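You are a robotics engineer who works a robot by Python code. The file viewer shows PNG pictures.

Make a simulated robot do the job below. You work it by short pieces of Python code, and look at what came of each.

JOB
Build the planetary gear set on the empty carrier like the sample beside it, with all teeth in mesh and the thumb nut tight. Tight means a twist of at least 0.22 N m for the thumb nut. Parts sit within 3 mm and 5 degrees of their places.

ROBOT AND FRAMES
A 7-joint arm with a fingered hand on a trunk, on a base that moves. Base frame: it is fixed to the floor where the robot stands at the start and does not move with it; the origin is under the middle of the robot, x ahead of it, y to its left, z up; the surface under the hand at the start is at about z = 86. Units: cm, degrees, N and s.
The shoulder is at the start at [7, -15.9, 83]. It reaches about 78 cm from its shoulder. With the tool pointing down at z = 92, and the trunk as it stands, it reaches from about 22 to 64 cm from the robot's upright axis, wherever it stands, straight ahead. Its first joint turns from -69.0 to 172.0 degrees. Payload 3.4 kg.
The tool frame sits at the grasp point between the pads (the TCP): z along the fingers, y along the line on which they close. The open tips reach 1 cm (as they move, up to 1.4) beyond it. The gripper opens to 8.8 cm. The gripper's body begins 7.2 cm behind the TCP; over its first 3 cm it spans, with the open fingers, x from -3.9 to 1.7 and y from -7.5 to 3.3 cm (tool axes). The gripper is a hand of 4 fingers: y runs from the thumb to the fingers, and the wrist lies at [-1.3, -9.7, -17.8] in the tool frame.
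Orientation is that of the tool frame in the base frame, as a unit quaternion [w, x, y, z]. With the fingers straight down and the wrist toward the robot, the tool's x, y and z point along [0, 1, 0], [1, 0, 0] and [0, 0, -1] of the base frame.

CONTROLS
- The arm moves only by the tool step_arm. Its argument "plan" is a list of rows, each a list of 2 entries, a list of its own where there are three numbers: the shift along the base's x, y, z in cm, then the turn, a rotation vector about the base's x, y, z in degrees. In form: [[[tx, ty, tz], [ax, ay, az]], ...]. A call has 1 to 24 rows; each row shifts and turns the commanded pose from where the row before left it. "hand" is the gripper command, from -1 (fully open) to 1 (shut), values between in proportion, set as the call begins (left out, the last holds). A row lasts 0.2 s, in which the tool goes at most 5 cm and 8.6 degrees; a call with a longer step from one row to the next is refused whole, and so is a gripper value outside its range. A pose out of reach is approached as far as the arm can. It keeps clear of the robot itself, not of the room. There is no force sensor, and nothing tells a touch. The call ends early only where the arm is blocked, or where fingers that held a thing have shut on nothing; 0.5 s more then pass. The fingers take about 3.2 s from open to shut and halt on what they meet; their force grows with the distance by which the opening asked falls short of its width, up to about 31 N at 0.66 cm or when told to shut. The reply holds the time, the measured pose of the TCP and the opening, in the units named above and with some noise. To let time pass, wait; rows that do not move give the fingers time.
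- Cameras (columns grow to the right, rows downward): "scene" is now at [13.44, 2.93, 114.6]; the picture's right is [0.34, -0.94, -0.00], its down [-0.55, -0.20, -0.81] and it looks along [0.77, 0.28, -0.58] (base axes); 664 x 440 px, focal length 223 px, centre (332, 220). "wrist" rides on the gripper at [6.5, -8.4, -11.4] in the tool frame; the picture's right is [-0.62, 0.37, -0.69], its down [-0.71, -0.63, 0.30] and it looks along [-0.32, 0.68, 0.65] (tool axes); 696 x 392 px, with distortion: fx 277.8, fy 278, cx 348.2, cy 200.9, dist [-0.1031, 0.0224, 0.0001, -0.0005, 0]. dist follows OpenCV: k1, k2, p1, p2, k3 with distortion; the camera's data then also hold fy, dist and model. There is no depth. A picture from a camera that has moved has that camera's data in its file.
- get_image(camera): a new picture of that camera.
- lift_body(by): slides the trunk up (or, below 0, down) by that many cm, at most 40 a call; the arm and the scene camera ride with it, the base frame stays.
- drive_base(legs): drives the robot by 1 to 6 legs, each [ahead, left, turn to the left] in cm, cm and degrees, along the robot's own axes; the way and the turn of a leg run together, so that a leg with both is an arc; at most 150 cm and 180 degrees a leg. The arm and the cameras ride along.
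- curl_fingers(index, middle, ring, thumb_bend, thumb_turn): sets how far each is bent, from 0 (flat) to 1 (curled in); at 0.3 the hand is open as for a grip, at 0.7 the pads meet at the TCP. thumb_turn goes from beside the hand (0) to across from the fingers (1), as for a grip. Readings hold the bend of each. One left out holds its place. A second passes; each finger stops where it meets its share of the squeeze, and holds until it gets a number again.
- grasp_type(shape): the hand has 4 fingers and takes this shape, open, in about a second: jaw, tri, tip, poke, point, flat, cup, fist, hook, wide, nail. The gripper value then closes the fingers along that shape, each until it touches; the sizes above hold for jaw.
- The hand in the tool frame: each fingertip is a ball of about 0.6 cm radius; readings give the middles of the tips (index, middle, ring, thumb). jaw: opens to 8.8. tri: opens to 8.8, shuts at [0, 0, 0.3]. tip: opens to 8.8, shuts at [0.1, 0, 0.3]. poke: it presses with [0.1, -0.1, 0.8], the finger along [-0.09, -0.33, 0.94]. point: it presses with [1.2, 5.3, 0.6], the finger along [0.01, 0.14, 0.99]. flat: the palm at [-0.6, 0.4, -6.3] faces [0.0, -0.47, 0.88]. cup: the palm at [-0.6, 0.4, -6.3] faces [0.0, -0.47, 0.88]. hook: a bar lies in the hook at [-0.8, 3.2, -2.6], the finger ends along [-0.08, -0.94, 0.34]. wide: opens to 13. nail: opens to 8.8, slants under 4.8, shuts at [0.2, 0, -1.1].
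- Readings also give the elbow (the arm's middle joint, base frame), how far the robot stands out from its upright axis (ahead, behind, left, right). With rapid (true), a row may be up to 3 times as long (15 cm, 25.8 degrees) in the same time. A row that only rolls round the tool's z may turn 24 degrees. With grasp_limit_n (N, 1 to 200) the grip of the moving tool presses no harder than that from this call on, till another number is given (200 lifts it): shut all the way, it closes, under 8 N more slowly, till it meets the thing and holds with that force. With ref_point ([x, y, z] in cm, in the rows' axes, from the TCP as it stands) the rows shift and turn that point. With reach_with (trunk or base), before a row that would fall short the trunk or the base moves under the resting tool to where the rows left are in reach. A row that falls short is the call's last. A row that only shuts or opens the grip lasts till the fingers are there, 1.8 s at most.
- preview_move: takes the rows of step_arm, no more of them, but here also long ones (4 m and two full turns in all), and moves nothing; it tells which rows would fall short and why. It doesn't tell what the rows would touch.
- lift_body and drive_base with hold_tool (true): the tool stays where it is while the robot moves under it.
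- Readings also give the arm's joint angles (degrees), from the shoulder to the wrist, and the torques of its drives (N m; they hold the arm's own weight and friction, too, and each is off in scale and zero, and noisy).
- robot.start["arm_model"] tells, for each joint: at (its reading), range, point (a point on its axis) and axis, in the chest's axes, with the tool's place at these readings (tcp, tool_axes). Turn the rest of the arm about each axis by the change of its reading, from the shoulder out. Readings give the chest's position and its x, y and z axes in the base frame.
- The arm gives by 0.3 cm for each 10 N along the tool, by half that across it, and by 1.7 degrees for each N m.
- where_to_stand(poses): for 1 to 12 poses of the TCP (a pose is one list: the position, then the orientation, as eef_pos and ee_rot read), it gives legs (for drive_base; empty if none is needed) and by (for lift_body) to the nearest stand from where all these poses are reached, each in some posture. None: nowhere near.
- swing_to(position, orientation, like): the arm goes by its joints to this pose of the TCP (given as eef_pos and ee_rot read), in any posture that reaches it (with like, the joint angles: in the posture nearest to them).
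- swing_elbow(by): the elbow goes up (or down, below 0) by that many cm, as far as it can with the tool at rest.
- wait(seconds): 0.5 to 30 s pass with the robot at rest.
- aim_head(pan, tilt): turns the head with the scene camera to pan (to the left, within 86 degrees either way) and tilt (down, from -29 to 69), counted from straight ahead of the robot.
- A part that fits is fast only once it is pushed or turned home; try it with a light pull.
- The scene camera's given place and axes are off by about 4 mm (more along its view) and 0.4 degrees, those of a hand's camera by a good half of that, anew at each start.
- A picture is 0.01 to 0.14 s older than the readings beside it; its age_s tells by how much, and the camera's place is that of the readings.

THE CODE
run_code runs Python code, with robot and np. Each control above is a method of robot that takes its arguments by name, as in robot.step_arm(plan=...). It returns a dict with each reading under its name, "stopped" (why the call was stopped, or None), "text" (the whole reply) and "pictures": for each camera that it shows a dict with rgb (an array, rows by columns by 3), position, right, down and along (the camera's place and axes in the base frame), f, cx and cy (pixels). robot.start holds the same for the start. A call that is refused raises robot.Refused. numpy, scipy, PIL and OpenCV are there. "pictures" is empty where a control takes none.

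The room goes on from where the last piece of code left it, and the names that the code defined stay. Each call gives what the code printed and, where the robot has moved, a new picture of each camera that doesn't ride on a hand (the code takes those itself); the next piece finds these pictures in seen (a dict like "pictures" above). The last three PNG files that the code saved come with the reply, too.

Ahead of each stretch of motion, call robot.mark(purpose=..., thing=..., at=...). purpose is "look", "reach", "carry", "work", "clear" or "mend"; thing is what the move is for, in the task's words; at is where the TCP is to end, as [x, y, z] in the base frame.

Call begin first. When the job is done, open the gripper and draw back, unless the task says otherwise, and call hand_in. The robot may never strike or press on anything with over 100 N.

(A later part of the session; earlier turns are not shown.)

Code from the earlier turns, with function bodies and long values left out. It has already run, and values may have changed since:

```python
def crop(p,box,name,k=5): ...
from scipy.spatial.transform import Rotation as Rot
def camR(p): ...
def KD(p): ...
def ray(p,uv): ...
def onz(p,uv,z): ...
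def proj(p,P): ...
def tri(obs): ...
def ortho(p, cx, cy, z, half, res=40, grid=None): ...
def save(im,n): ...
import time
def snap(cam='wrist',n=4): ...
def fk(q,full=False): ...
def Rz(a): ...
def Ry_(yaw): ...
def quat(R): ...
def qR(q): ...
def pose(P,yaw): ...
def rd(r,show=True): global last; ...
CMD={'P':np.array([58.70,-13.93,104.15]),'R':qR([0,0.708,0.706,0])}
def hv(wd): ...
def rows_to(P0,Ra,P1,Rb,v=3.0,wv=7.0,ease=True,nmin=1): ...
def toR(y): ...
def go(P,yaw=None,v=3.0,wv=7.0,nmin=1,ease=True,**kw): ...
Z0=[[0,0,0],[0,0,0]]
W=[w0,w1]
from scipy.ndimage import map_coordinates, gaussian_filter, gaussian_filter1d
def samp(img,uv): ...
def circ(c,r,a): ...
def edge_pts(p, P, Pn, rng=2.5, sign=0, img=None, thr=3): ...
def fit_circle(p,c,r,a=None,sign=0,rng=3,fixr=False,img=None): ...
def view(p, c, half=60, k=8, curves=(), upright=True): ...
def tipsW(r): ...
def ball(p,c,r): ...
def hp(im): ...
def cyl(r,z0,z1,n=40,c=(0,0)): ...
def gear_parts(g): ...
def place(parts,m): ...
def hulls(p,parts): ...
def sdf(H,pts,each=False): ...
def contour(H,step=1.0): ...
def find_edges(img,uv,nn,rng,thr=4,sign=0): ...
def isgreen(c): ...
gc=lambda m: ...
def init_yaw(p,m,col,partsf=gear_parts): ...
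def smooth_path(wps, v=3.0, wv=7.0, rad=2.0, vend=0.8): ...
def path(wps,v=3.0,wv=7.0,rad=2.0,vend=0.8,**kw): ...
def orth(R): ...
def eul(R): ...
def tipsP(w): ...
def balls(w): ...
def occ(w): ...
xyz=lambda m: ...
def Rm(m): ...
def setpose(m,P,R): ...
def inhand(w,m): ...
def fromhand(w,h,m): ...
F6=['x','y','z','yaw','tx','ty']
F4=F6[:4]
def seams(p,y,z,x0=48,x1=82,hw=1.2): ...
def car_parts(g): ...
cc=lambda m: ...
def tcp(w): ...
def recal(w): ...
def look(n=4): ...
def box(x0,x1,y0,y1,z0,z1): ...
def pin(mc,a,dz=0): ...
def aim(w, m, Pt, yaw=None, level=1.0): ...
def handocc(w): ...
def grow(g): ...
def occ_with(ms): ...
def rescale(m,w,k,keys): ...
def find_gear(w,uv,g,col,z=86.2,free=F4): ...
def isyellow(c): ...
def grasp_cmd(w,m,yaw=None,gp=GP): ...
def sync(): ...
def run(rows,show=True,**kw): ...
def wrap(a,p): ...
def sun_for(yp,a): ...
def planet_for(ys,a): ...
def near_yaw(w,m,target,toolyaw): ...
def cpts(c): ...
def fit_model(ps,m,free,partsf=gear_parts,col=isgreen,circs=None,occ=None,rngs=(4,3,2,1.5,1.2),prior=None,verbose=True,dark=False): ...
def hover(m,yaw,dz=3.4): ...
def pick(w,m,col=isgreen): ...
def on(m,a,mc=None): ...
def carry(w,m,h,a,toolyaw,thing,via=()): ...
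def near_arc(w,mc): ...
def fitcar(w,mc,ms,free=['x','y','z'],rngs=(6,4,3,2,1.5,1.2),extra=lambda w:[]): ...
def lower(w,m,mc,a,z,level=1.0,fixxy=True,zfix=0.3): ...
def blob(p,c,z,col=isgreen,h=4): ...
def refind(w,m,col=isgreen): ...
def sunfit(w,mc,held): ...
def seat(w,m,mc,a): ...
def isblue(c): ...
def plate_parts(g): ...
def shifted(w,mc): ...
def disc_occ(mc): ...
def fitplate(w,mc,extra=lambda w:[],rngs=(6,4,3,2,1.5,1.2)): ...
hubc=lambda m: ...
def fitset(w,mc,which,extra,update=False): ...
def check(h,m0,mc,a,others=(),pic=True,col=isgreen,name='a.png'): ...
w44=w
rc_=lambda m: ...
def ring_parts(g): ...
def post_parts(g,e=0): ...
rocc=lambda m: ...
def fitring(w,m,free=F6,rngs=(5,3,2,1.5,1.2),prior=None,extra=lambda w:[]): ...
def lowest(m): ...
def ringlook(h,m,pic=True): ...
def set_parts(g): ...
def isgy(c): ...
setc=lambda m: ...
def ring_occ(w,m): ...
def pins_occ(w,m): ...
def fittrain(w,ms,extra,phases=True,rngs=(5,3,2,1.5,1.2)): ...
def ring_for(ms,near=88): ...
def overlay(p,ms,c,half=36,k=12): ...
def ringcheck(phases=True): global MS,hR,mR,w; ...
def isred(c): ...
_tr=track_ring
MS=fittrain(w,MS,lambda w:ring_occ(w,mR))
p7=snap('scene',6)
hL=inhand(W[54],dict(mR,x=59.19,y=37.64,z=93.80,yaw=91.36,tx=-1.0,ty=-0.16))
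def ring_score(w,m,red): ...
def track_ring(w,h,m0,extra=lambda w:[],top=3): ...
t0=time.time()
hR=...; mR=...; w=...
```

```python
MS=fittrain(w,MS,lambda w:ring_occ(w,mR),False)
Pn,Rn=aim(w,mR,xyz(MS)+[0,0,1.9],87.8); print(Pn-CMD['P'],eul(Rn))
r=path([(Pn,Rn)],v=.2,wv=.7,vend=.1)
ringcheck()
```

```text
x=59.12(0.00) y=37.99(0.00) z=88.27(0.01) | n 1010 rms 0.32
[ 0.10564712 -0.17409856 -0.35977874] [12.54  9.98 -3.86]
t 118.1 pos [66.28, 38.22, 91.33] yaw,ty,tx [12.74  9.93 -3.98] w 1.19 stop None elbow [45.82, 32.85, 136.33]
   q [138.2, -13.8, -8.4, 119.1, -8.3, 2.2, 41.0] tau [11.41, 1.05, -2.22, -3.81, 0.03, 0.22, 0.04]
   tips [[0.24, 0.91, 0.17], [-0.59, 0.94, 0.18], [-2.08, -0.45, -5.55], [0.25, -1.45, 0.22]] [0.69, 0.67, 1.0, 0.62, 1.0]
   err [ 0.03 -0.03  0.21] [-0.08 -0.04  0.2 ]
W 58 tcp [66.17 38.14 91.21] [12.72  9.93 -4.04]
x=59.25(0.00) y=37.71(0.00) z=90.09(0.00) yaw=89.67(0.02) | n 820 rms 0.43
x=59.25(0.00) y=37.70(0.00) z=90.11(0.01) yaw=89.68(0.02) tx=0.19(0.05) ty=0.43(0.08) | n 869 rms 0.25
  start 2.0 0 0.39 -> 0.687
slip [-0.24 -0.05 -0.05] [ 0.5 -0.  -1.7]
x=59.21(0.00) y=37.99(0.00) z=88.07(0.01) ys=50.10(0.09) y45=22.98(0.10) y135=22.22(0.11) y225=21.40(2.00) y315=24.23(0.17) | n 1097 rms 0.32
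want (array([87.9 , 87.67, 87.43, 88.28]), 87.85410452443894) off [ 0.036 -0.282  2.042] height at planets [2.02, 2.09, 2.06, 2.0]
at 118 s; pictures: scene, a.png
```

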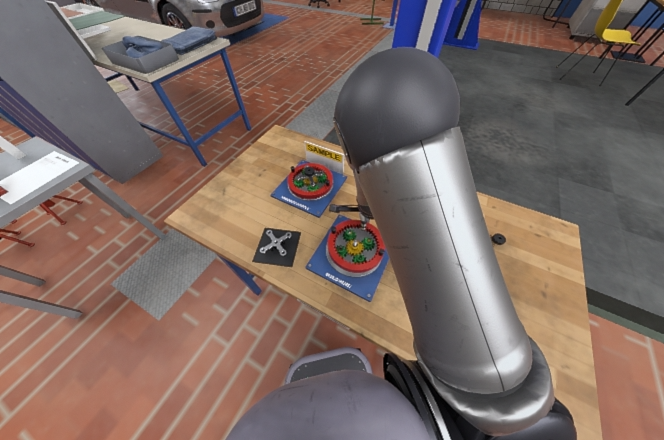

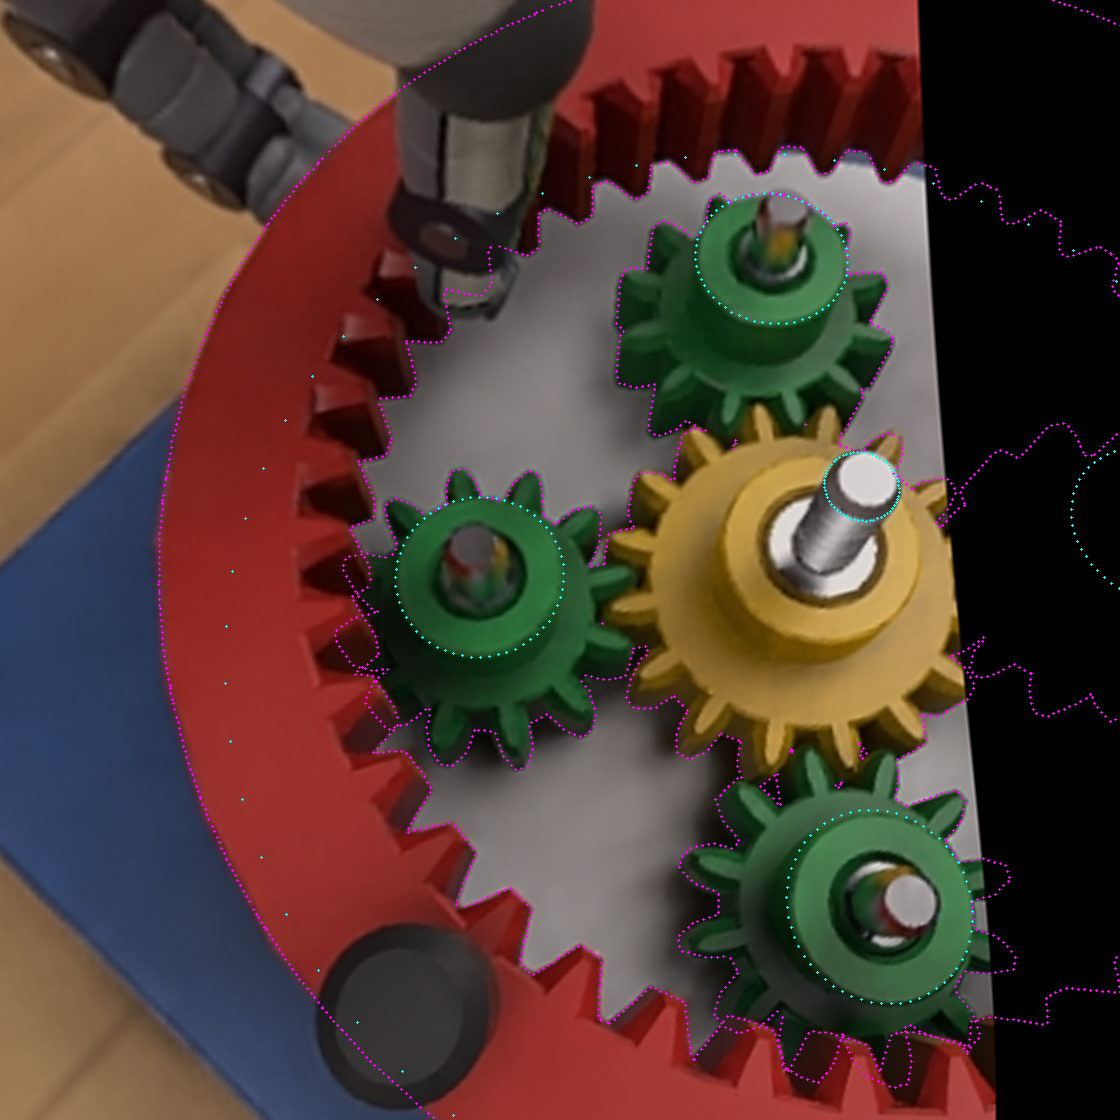

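```python
r=path([(CMD['P']+[-0.02,0.03,-0.32],Rz(-1.4)@CMD['R'])],v=.15,wv=.5,vend=.08)
ringcheck(False)
```

```text
t 119.3 pos [66.15, 38.19, 90.93] yaw,ty,tx [11.2  10.31 -3.88] w 1.19 stop None elbow [46.01, 33.73, 135.95]
   q [137.5, -14.4, -8.5, 118.8, -7.2, 1.9, 42.0] tau [12.16, 1.06, -2.45, -3.13, 0.06, 0.28, 0.13]
   tips [[0.24, 0.91, 0.17], [-0.59, 0.94, 0.18], [-2.08, -0.45, -5.55], [0.25, -1.45, 0.22]] [0.69, 0.67, 1.0, 0.62, 1.0]
   err [-0.08 -0.09  0.13] [-0.25  0.24  0.06]
W 59 tcp [66.16 38.24 90.93] [11.17 10.26 -3.85]
x=59.23(0.00) y=37.99(0.00) z=89.86(0.00) yaw=88.18(0.02) | n 828 rms 0.40
x=59.23(0.00) y=37.98(0.00) z=89.85(0.01) yaw=88.19(0.02) tx=0.01(0.04) ty=0.55(0.08) | n 857 rms 0.25
  start 0.0 0 0.4 -> 0.672
slip [-0.01  0.    0.01] [-0.1 -0.1 -0. ]
x=59.30(0.00) y=38.04(0.00) z=88.14(0.01) | n 936 rms 0.32
want (array([87.9 , 87.67, 87.43, 88.28]), 87.85410452443894) off [-0.076 -0.059  1.711] height at planets [1.67, 1.75, 1.75, 1.67]
at 119 s; pictures: scene, a.png
```

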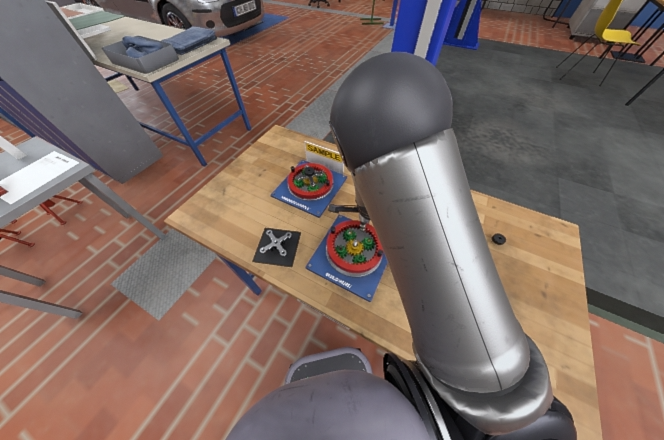

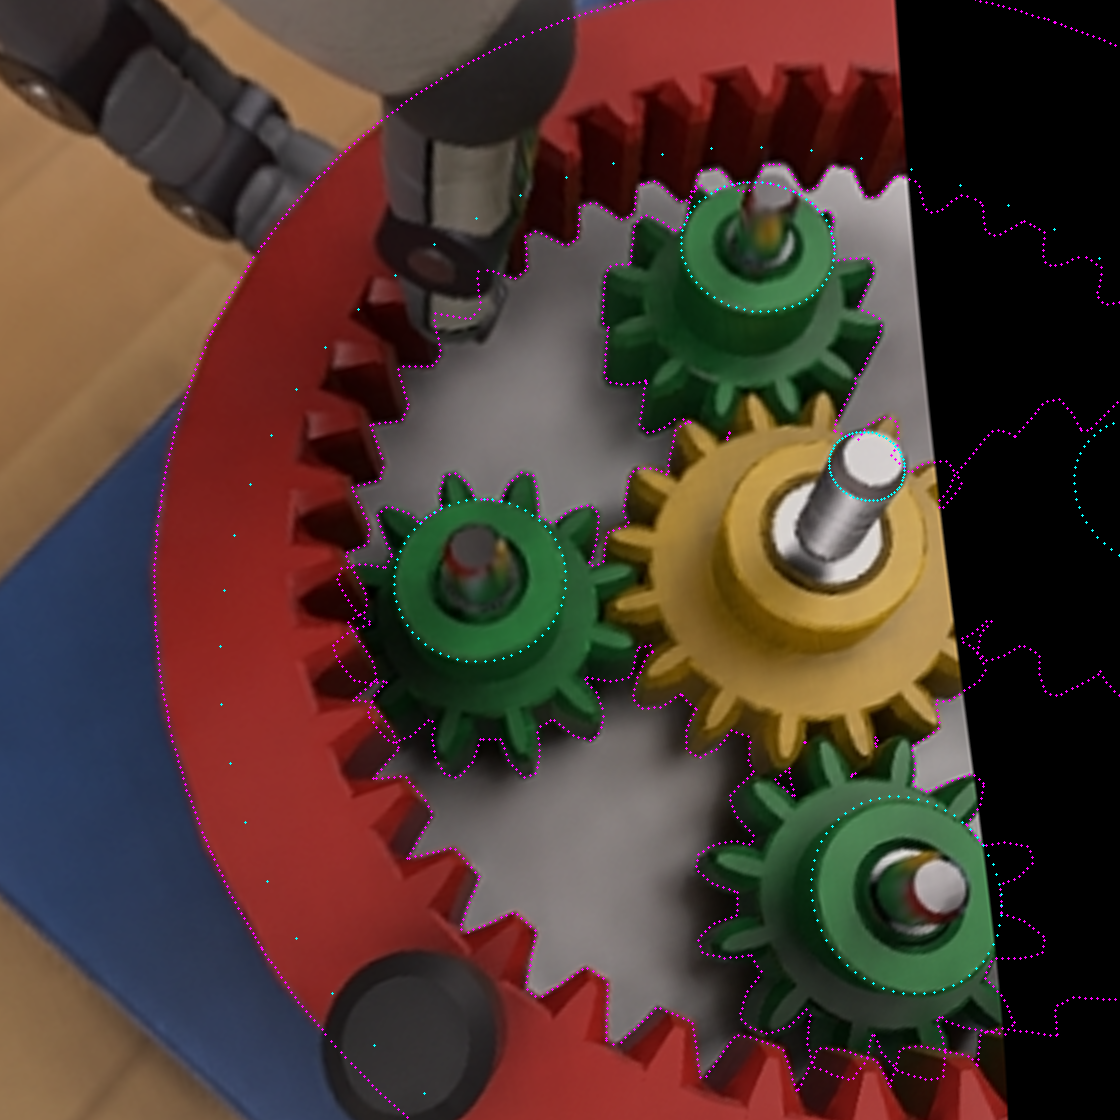

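```python
P=CMD['P']+[0.06,0.03,0]; R=Rz(-0.25)@CMD['R']
r=path([(P-[0,0,.12],R),(P-[0,0,.8],R)],v=.2,wv=.5,vend=.1,rad=.1)
ringcheck(False)
```

```text
t 120.8 pos [66.25, 38.25, 90.19] yaw,ty,tx [11.2  10.31 -3.88] w 1.19 stop None elbow [46.17, 33.54, 135.43]
   q [135.7, -14.7, -8.8, 118.1, -6.8, 2.8, 42.2] tau [11.52, 1.13, -2.52, -4.0, 0.02, 0.31, -0.01]
   tips [[0.24, 0.91, 0.17], [-0.59, 0.94, 0.18], [-2.08, -0.45, -5.55], [0.25, -1.45, 0.22]] [0.69, 0.67, 1.0, 0.62, 1.0]
   err [-0.04 -0.06  0.19] [-0.25  0.24  0.31]
W 60 tcp [66.15 38.18 90.07] [11.1  10.33 -3.77]
x=59.22(0.00) y=37.95(0.00) z=89.01(0.00) yaw=87.95(0.02) | n 741 rms 0.40
x=59.21(0.00) y=37.95(0.00) z=89.00(0.01) yaw=87.92(0.02) tx=0.14(0.05) ty=0.51(0.09) | n 784 rms 0.26
  start 0.0 0 0.37 -> 0.613
slip [ 0.02  0.   -0.  ] [-0.1  0.1  0.2]
x=59.20(0.00) y=37.95(0.00) z=88.13(0.01) | n 817 rms 0.31
want (array([87.9 , 87.67, 87.43, 88.28]), 87.85410452443894) off [0.014 0.003 0.873] height at planets [0.85, 0.92, 0.9, 0.83]
at 121 s; pictures: scene, a.png
```

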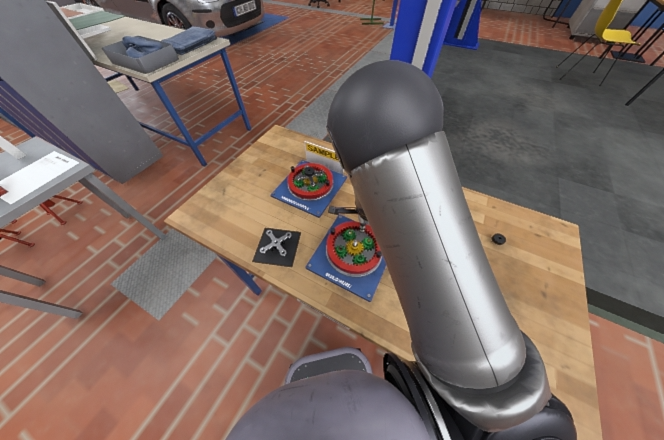

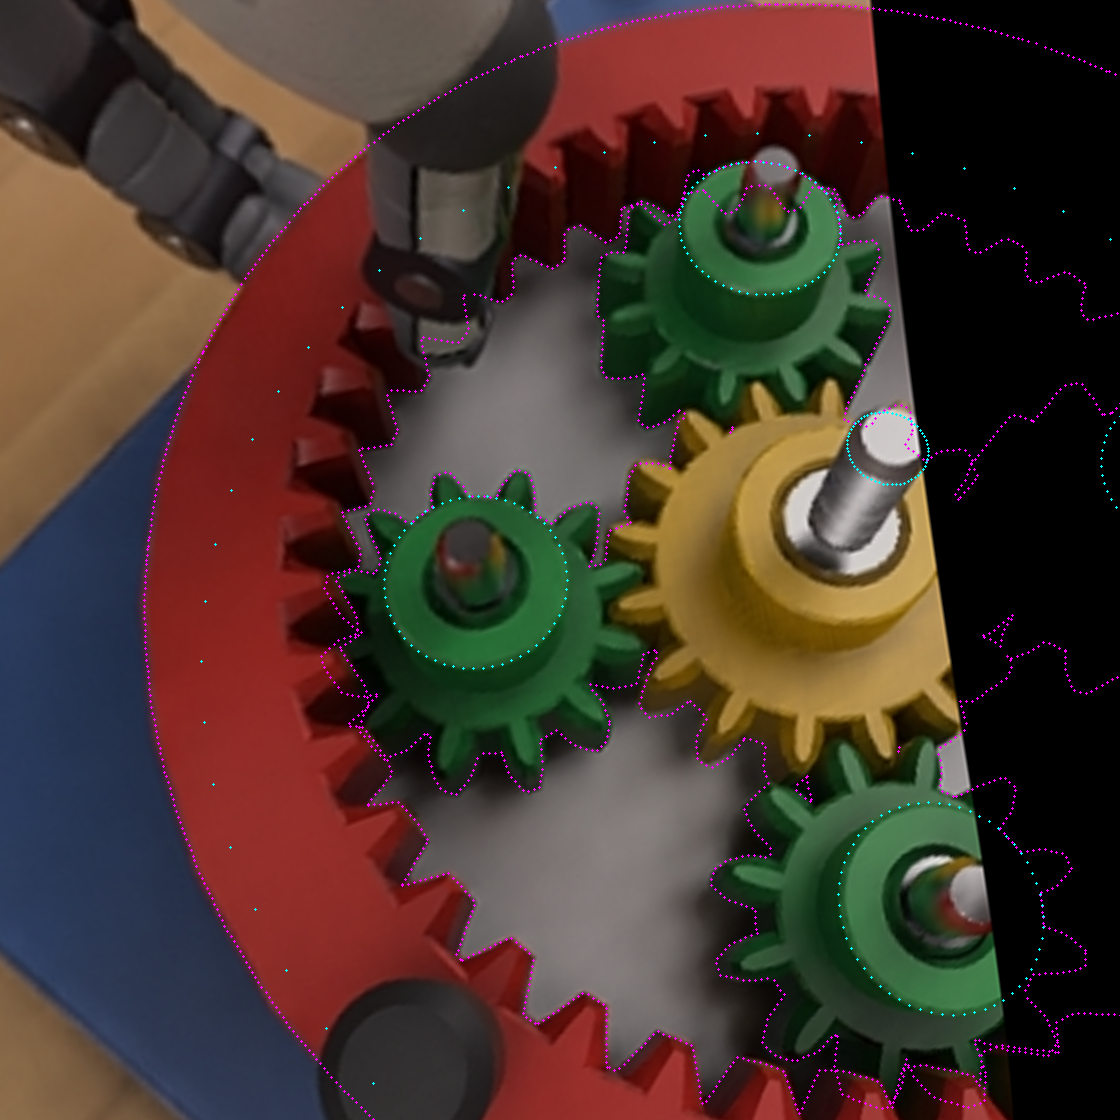

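```python
r=path([(CMD['P']-[0,0,.83],None)],v=.25,vend=.12)
ringcheck(False)
if mR['z']-MS['z']<0.2:
    robot.mark(purpose='clear',thing='ring gear',at=(CMD['P']+[0,0,6]).tolist())
    r=run([Z0],hand=hv(3.0))
    ringcheck(True)
save(view(w44,[50.5,59.5,88],(66,50),9)['rgb'],'b.png')
save(view(W[48],[50.5,59.5,88],(80,55),7)['rgb'],'c.png')
```

```text
t 122.0 pos [66.2, 38.19, 89.4] yaw,ty,tx [11.2  10.31 -3.88] w 1.19 stop None elbow [46.68, 34.23, 134.79]
   q [134.0, -15.0, -9.1, 117.5, -6.4, 3.8, 42.3] tau [11.48, 0.54, -2.36, -3.36, 0.07, 0.32, 0.03]
   tips [[0.24, 0.91, 0.17], [-0.59, 0.94, 0.18], [-2.08, -0.45, -5.55], [0.25, -1.45, 0.22]] [0.69, 0.68, 1.0, 0.62, 1.0]
   err [-0.09 -0.12  0.23] [-0.25  0.24  0.31]
W 61 tcp [66.08 38.33 89.31] [11.24 10.2  -3.94]
x=59.15(0.00) y=38.08(0.00) z=88.22(0.00) yaw=88.19(0.02) | n 615 rms 0.41
x=59.15(0.00) y=38.07(0.00) z=88.22(0.01) yaw=88.20(0.03) tx=-0.14(0.06) ty=0.40(0.10) | n 683 rms 0.25
  start 0.0 0 0.33 -> 0.552
slip [-0.01  0.    0.  ] [ 0.  -0.1 -0.1]
x=59.12(0.00) y=38.05(0.00) z=88.12(0.01) | n 665 rms 0.31
want (array([87.9 , 87.67, 87.43, 88.28]), 87.85410452443894) off [0.03  0.022 0.105] height at planets [0.06, 0.12, 0.14, 0.09]
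t 123.5 pos [66.15, 38.23, 89.43] yaw,ty,tx [11.26 10.23 -3.79] w 3.06 stop None elbow [46.68, 34.23, 134.79]
   q [134.1, -15.0, -9.0, 117.4, -6.4, 3.7, 42.3] tau [10.52, 1.43, -2.2, -2.8, 0.0, 0.26, 0.0]
   tips [[0.68, 1.98, 0.36], [-0.65, 2.11, 0.33], [-2.03, -0.49, -4.63], [0.03, -2.16, 0.22]] [0.57, 0.56, 0.95, 0.55, 1.0]
   err [-0.14 -0.08  0.26] [-0.15  0.16  0.37]
W 62 tcp [66.03 38.37 89.34] [11.24 10.24 -3.91]
x=59.11(0.00) y=38.08(0.00) z=88.22(0.00) yaw=88.49(0.02) | n 640 rms 0.43
x=59.11(0.00) y=38.08(0.00) z=88.20(0.01) yaw=88.51(0.03) tx=-0.25(0.06) ty=0.17(0.09) | n 684 rms 0.26
  start 0.0 0 0.31 -> 0.544
slip [-0.03  0.01  0.06] [-0.3 -0.2 -0.3]
x=59.07(0.00) y=38.05(0.00) z=88.16(0.01) ys=48.69(0.11) y45=23.61(0.10) y135=21.40(0.17) y225=21.40(2.00) y315=23.13(0.29) | n 636 rms 0.31
want (array([88.09, 87.43, 87.43, 87.95]), 87.76127989943345) off [0.038 0.026 0.042] height at planets [0.01, 0.04, 0.07, 0.05]
at 124 s; pictures: scene, a.png, b.png, c.png
```

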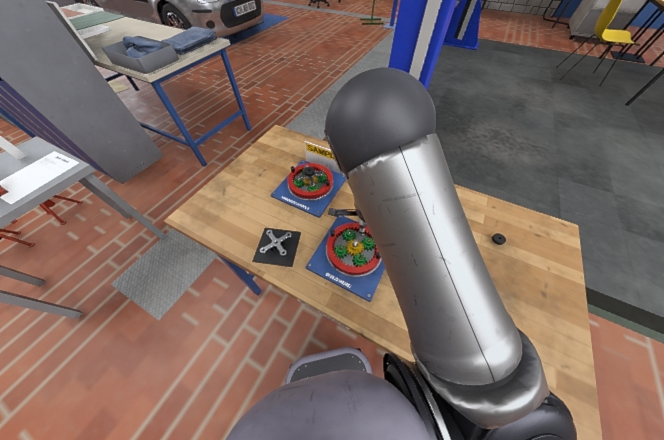

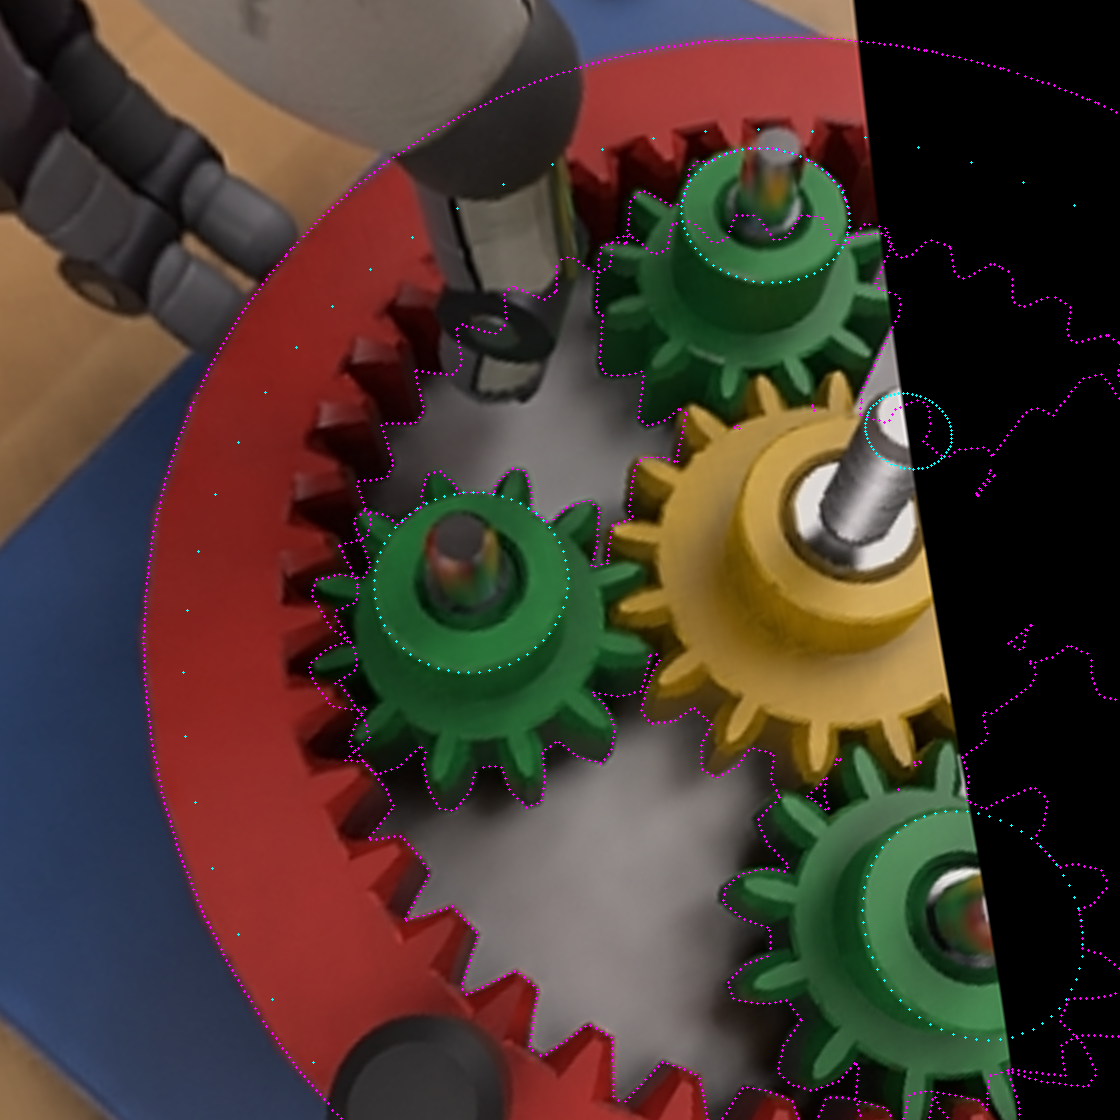

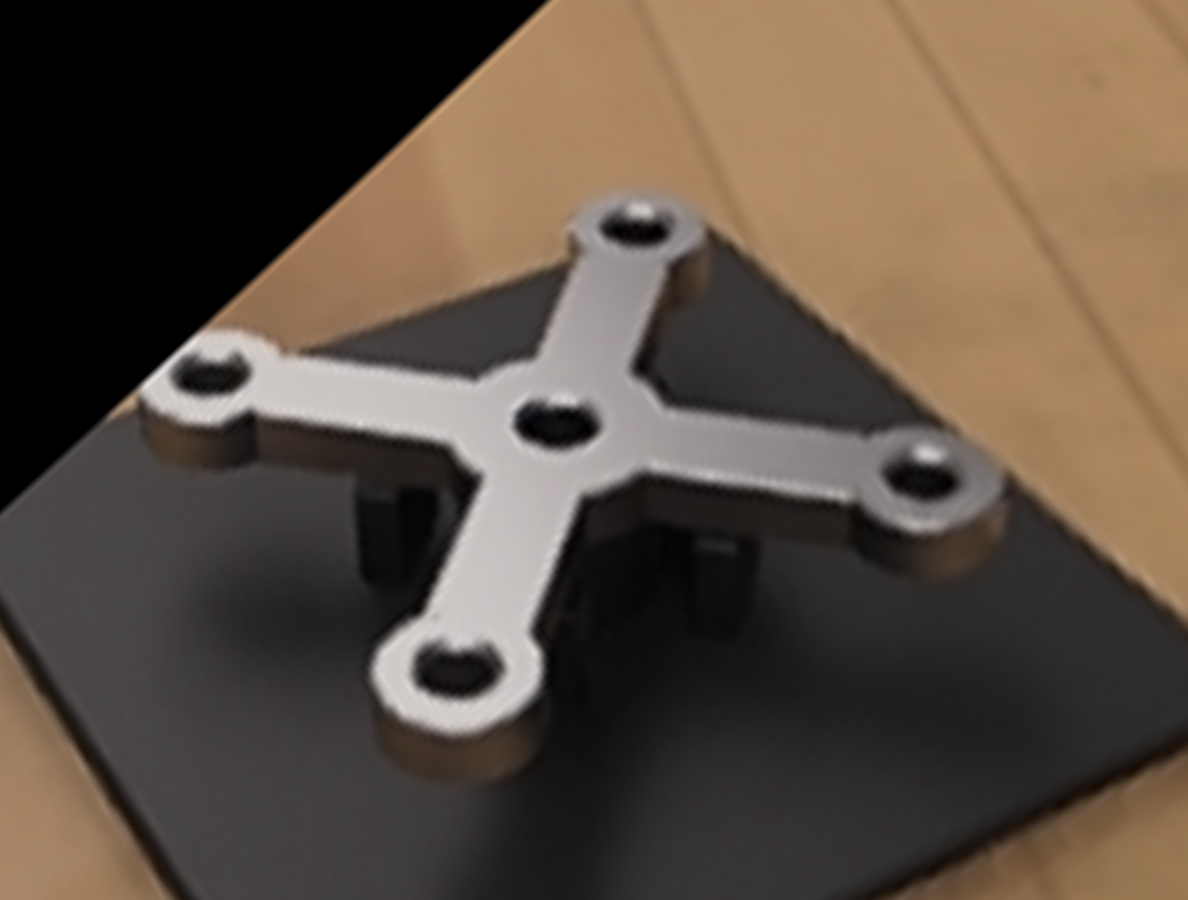

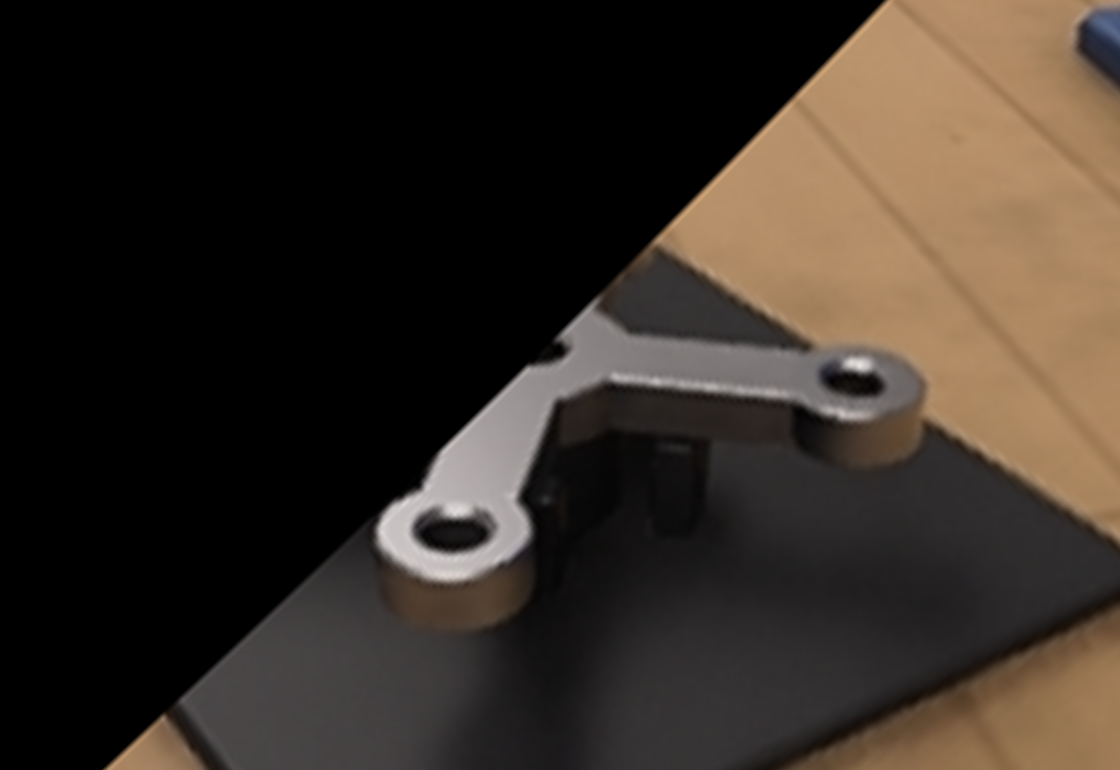

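```python
RING=dict(mR)
def spider_top(g,z0=None):
    z1=g['T']; z0=z1 if z0 is None else z0
    out=[cyl(g['rm'],z0,z1,32)]
    for a in(0,90,180,270):
        out+=[cyl(g['re'],z0,z1,24,(4.2,0))@Rz(a).T,box(0,4.2,-g['aw'],g['aw'],z0,z1)@Rz(a).T]
    return out
spider_parts=lambda g:spider_top(g,0)
spc=lambda m:[(m['b0'],m['T'])]+[(m['b1'],m['T'],tuple((Rz(a)@[4.2,0,0])[:2])) for a in(0,90,180,270)]
SP=dict(T=.8,rm=1.2,re=.8,aw=.55,b0=.5,b1=.45,N=4)
q=view(w44,[50.5,59.5,88],(66,50),9); uv=[(636,222),(920,472),(458,665),(211,370)]
for z in(88,89,90):
    B=onz(q,uv,z); print(z,B.mean(0).round(2),np.linalg.norm(B-B.mean(0),axis=1).round(2),np.degrees(np.arctan2(*(B-B.mean(0))[:,[1,0]].T)).round(1))
B=onz(q,uv,89); k=4.2/np.linalg.norm(B-B.mean(0),axis=1).mean(); c=q['position']+(B.mean(0)-q['position'])*k
mP=dict(SP,x=c[0],y=c[1],z=c[2]-.8,yaw=float(np.degrees(np.arctan2(*(B[0]-B[2])[[1,0]]))),tx=0,ty=0)
mP=fit_model(w44,mP,F4+['rm','re','aw'],partsf=spider_top,col=None,rngs=(2,1.5,1.2))
save(overlay(w44,[(mP,spider_top,spc),(mP,spider_parts,None)],[50.5,59.5,88],(66,50),9),'a.png')
print(xyz(mP))
```

```text
88 [50.18 60.18 88.  ] [4.43 4.36 4.4  4.37] [  65.2  -25.1 -114.7  155.3]
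89 [49.94 58.89 89.  ] [4.19 4.12 4.16 4.13] [  65.2  -25.1 -114.7  155.3]
90 [49.7  57.61 90.  ] [3.94 3.88 3.92 3.89] [  65.2  -25.1 -114.7  155.3]
x=50.01(0.01) y=59.22(0.06) z=87.87(0.05) yaw=65.07(0.07) rm=1.29(0.01) re=0.89(0.01) aw=0.59(0.00) | n 362 rms 0.21
[50.00657978 59.22379068 87.86822973]
at 124 s; pictures: a.png
```

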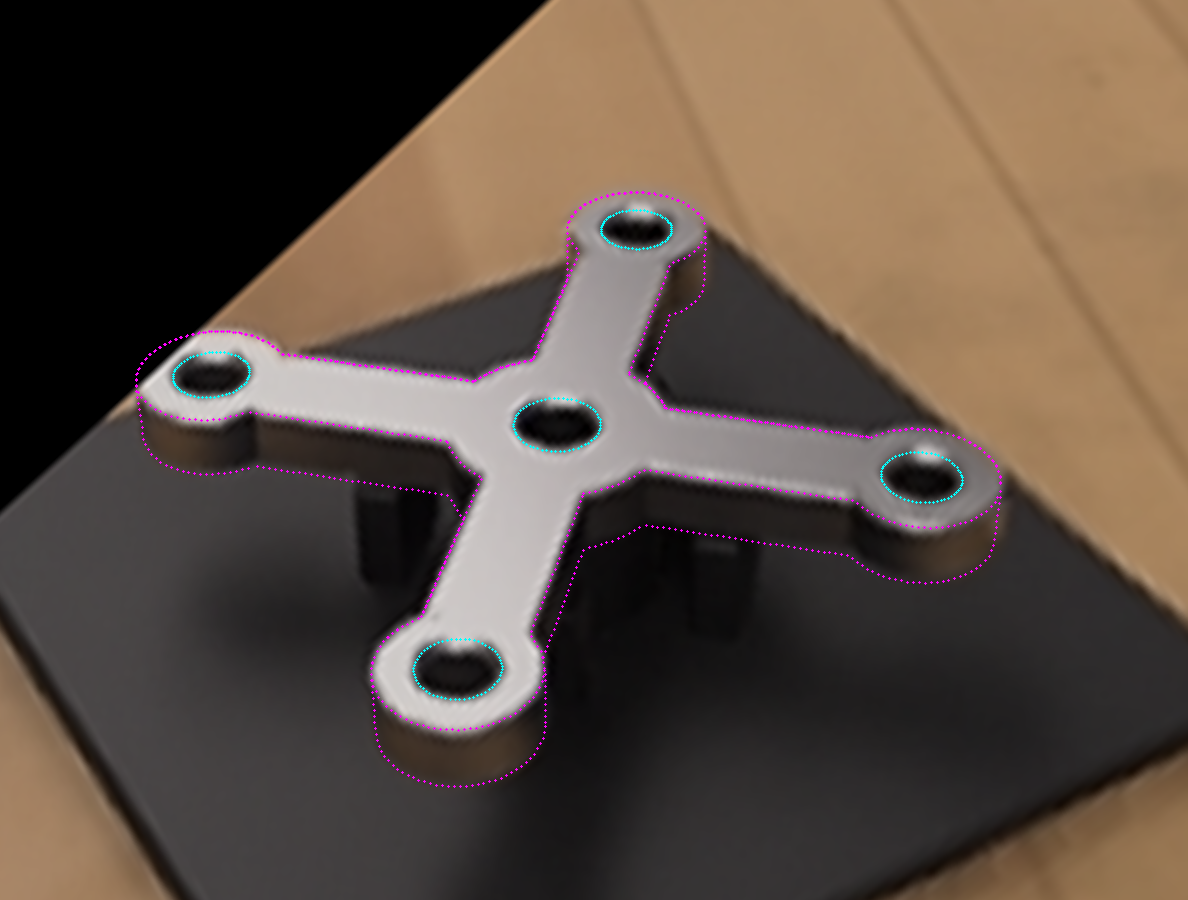

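```python
GSP=np.array([0.12,0.12,0.55])
Ph=xyz(mP)-Ry_(110)@GSP+[0,0,3.6]
up=smooth_path([(CMD['P']+[0,0,3.2],None)],v=1.2,vend=.6)
rows=smooth_path([(CMD['P']+[0,0,7],None),([60,51,97],60),(Ph+[0.5,-0.7,2.5],110),(Ph,110)],v=4.0,wv=8,vend=.9,rad=2.5)
t=robot.preview_move(plan=rows+[[[0,0,-3.6],[0,0,0]]])['text'];print(len(rows),t[:300])
if t.startswith('every'):
    robot.mark(purpose='reach',thing='spider (carrier top)',at=(Ph-[0,0,3.6]).tolist())
    r=run(rows)
    w=look(6)
    mP=fit_model(w,mP,F4,partsf=spider_top,col=None,occ=handocc,rngs=(6,4,3,2,1.5,1.2)); print(inhand(w,mP)[0])
    save(overlay(w,[(mP,spider_top,spc),(mP,spider_parts,None)],xyz(mP),(95,85),6),'a.png')
```

```text
18 every row is in reach
fingertips at the last pose, as now bent (base frame): [[48.7, 60.8, 88.3], [50.0, 61.3, 88.2], [52.2, 59.3, 93.3], [50.8, 57.0, 88.4]]
t 127.7 pos [50.21, 59.05, 92.25] yaw,ty,tx [ 1.1004e+02  1.1000e-01 -2.0000e-02] w 3.1 stop None elbow [58.49, 26.65, 126.63]
   q [113.7, 17.8, 46.1, 99.6, -59.3, -16.4, -12.9] tau [12.33, 0.62, 4.26, -1.95, -0.08, 0.46, 0.03]
   tips [[0.75, 2.13, 0.31], [-0.65, 2.11, 0.33], [-2.03, -0.49, -4.63], [0.03, -2.16, 0.22]] [0.56, 0.56, 0.95, 0.55, 1.0]
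   err [ 0.05 -0.1   0.23] [-0.02  0.11  0.04]
W 63 tcp [50.1  59.04 92.29] [ 1.0991e+02  5.0000e-02 -3.0000e-02]
x=49.78(0.00) y=59.17(0.01) z=88.15(0.01) yaw=65.06(0.04) | n 497 rms 0.23
[0.2507355  0.23355951 4.14521469]
at 128 s; pictures: scene, a.png
```

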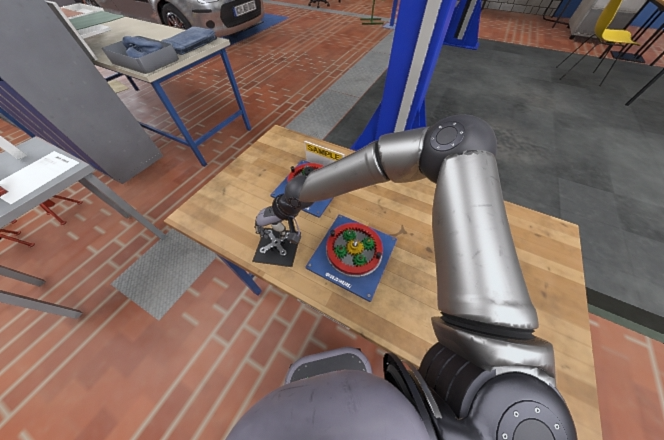

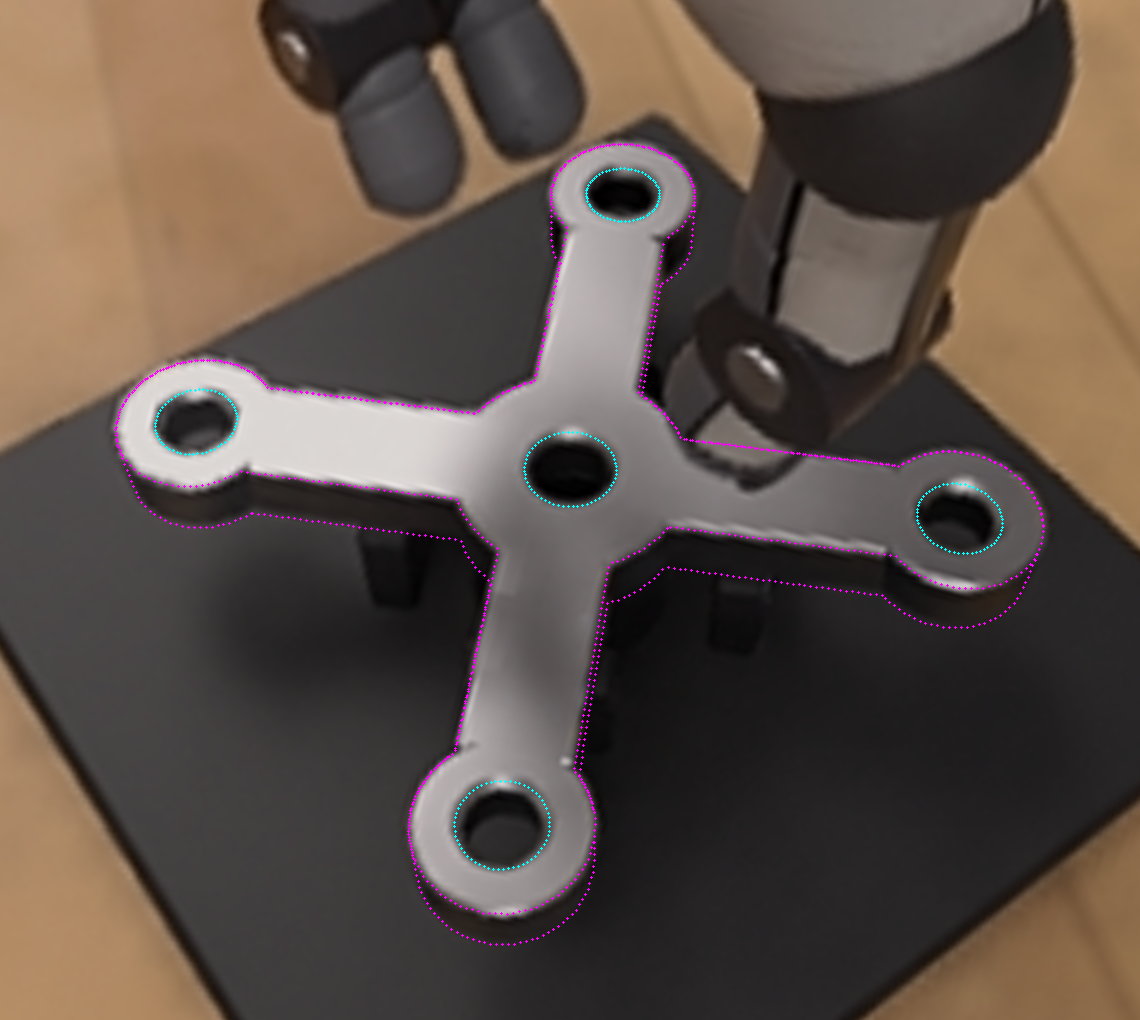

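```python
mP=fit_model(w,mP,F4+['rm','re','aw'],partsf=spider_top,col=None,occ=handocc,rngs=(1.5,1.2))
GSP=np.array([0.12,0.02,0.52])
Pn,Rn=grasp_cmd(w,mP,None,GSP)
r=path([(Pn+[0,0,2.2],Rn),(Pn,Rn)],v=.8,vend=.35,rad=1,hand=hv(4.8))
def fitsp(w,m,free=F6,rngs=(6,4,3,2,1.5,1.2)): return fit_model(w,m,free,partsf=spider_top,col=None,occ=handocc,rngs=rngs)
w=look(); mP=fitsp(w,mP,F4); h=inhand(w,mP); print(h[0]-GSP)
save(overlay(w,[(mP,spider_top,spc)],xyz(mP),(110,100),5),'a.png')
e=h[0]-GSP
if np.abs(e).max()<0.4:
    if abs(e[2])>0.09 or np.abs(e[:2]).max()>0.17: r=run([[(tcp(w)[1]@e).tolist(),[0,0,0]]],show=False)
    r=run([Z0],hand=1,grasp_limit_n=10)
    w=look(); mP=fitsp(w,fromhand(w,(GSP,h[1]),mP),F4,(9,6,4)); mP=fitsp(w,mP); hP=inhand(w,mP); print(hP[0])
    save(overlay(w,[(mP,spider_top,spc)],xyz(mP),(110,100),5),'b.png')
```

```text
x=49.78(0.00) y=59.17(0.01) z=88.15(0.02) yaw=65.06(0.04) rm=1.29(0.01) re=0.89(0.00) aw=0.58(0.00) | n 499 rms 0.22
t 129.4 pos [49.92, 59.21, 88.55] yaw,ty,tx [ 1.1004e+02  2.3000e-01 -4.0000e-02] w 4.68 stop None elbow [58.06, 28.28, 125.23]
   q [109.8, 14.6, 43.1, 97.1, -60.5, -11.7, -12.6] tau [11.95, 0.47, 3.7, -2.84, -0.03, 0.5, 0.0]
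   tips [[0.66, 3.04, 0.3], [-0.69, 2.99, 0.4], [-2.03, -0.49, -4.63], [0.0, -3.05, 0.24]] [0.48, 0.48, 0.95, 0.5, 1.0]
   err [-0.04 -0.1   0.16] [-0.04  0.23  0.04]
W 64 tcp [49.86 59.21 88.63] [ 1.0999e+02 -5.0000e-02 -2.0000e-02]
x=49.83(0.00) y=59.13(0.01) z=88.20(0.01) yaw=65.28(0.04) | n 448 rms 0.26
[-0.06656416 -0.08521157 -0.08868309]
t 131.2 pos [49.91, 59.25, 88.55] yaw,ty,tx [ 1.1004e+02  1.1000e-01 -2.0000e-02] w 2.89 stop None elbow [58.06, 28.28, 125.23]
   q [109.8, 14.6, 43.1, 97.1, -60.5, -11.6, -12.6] tau [11.61, 1.42, 3.13, -1.99, -0.02, 0.07, 0.06]
   tips [[0.71, 1.93, 0.27], [-0.69, 2.15, 0.22], [-2.09, -0.59, -5.1], [0.05, -1.89, 0.2]] [0.59, 0.57, 0.98, 0.57, 1.0]
   err [-0.05 -0.06  0.16] [-0.02  0.11  0.04]
W 65 tcp [49.84 59.26 88.63] [ 1.0997e+02 -5.0000e-02  0.0000e+00]
x=49.79(0.00) y=59.39(0.01) z=88.15(0.01) yaw=66.15(0.04) | n 362 rms 0.57
x=49.78(0.01) y=59.35(0.02) z=88.18(0.02) yaw=66.14(0.06) tx=-0.23(0.16) ty=0.40(0.14) | n 362 rms 0.28
[0.0299115  0.11310018 0.4547014 ]
at 131 s; pictures: scene, a.png, b.png
```

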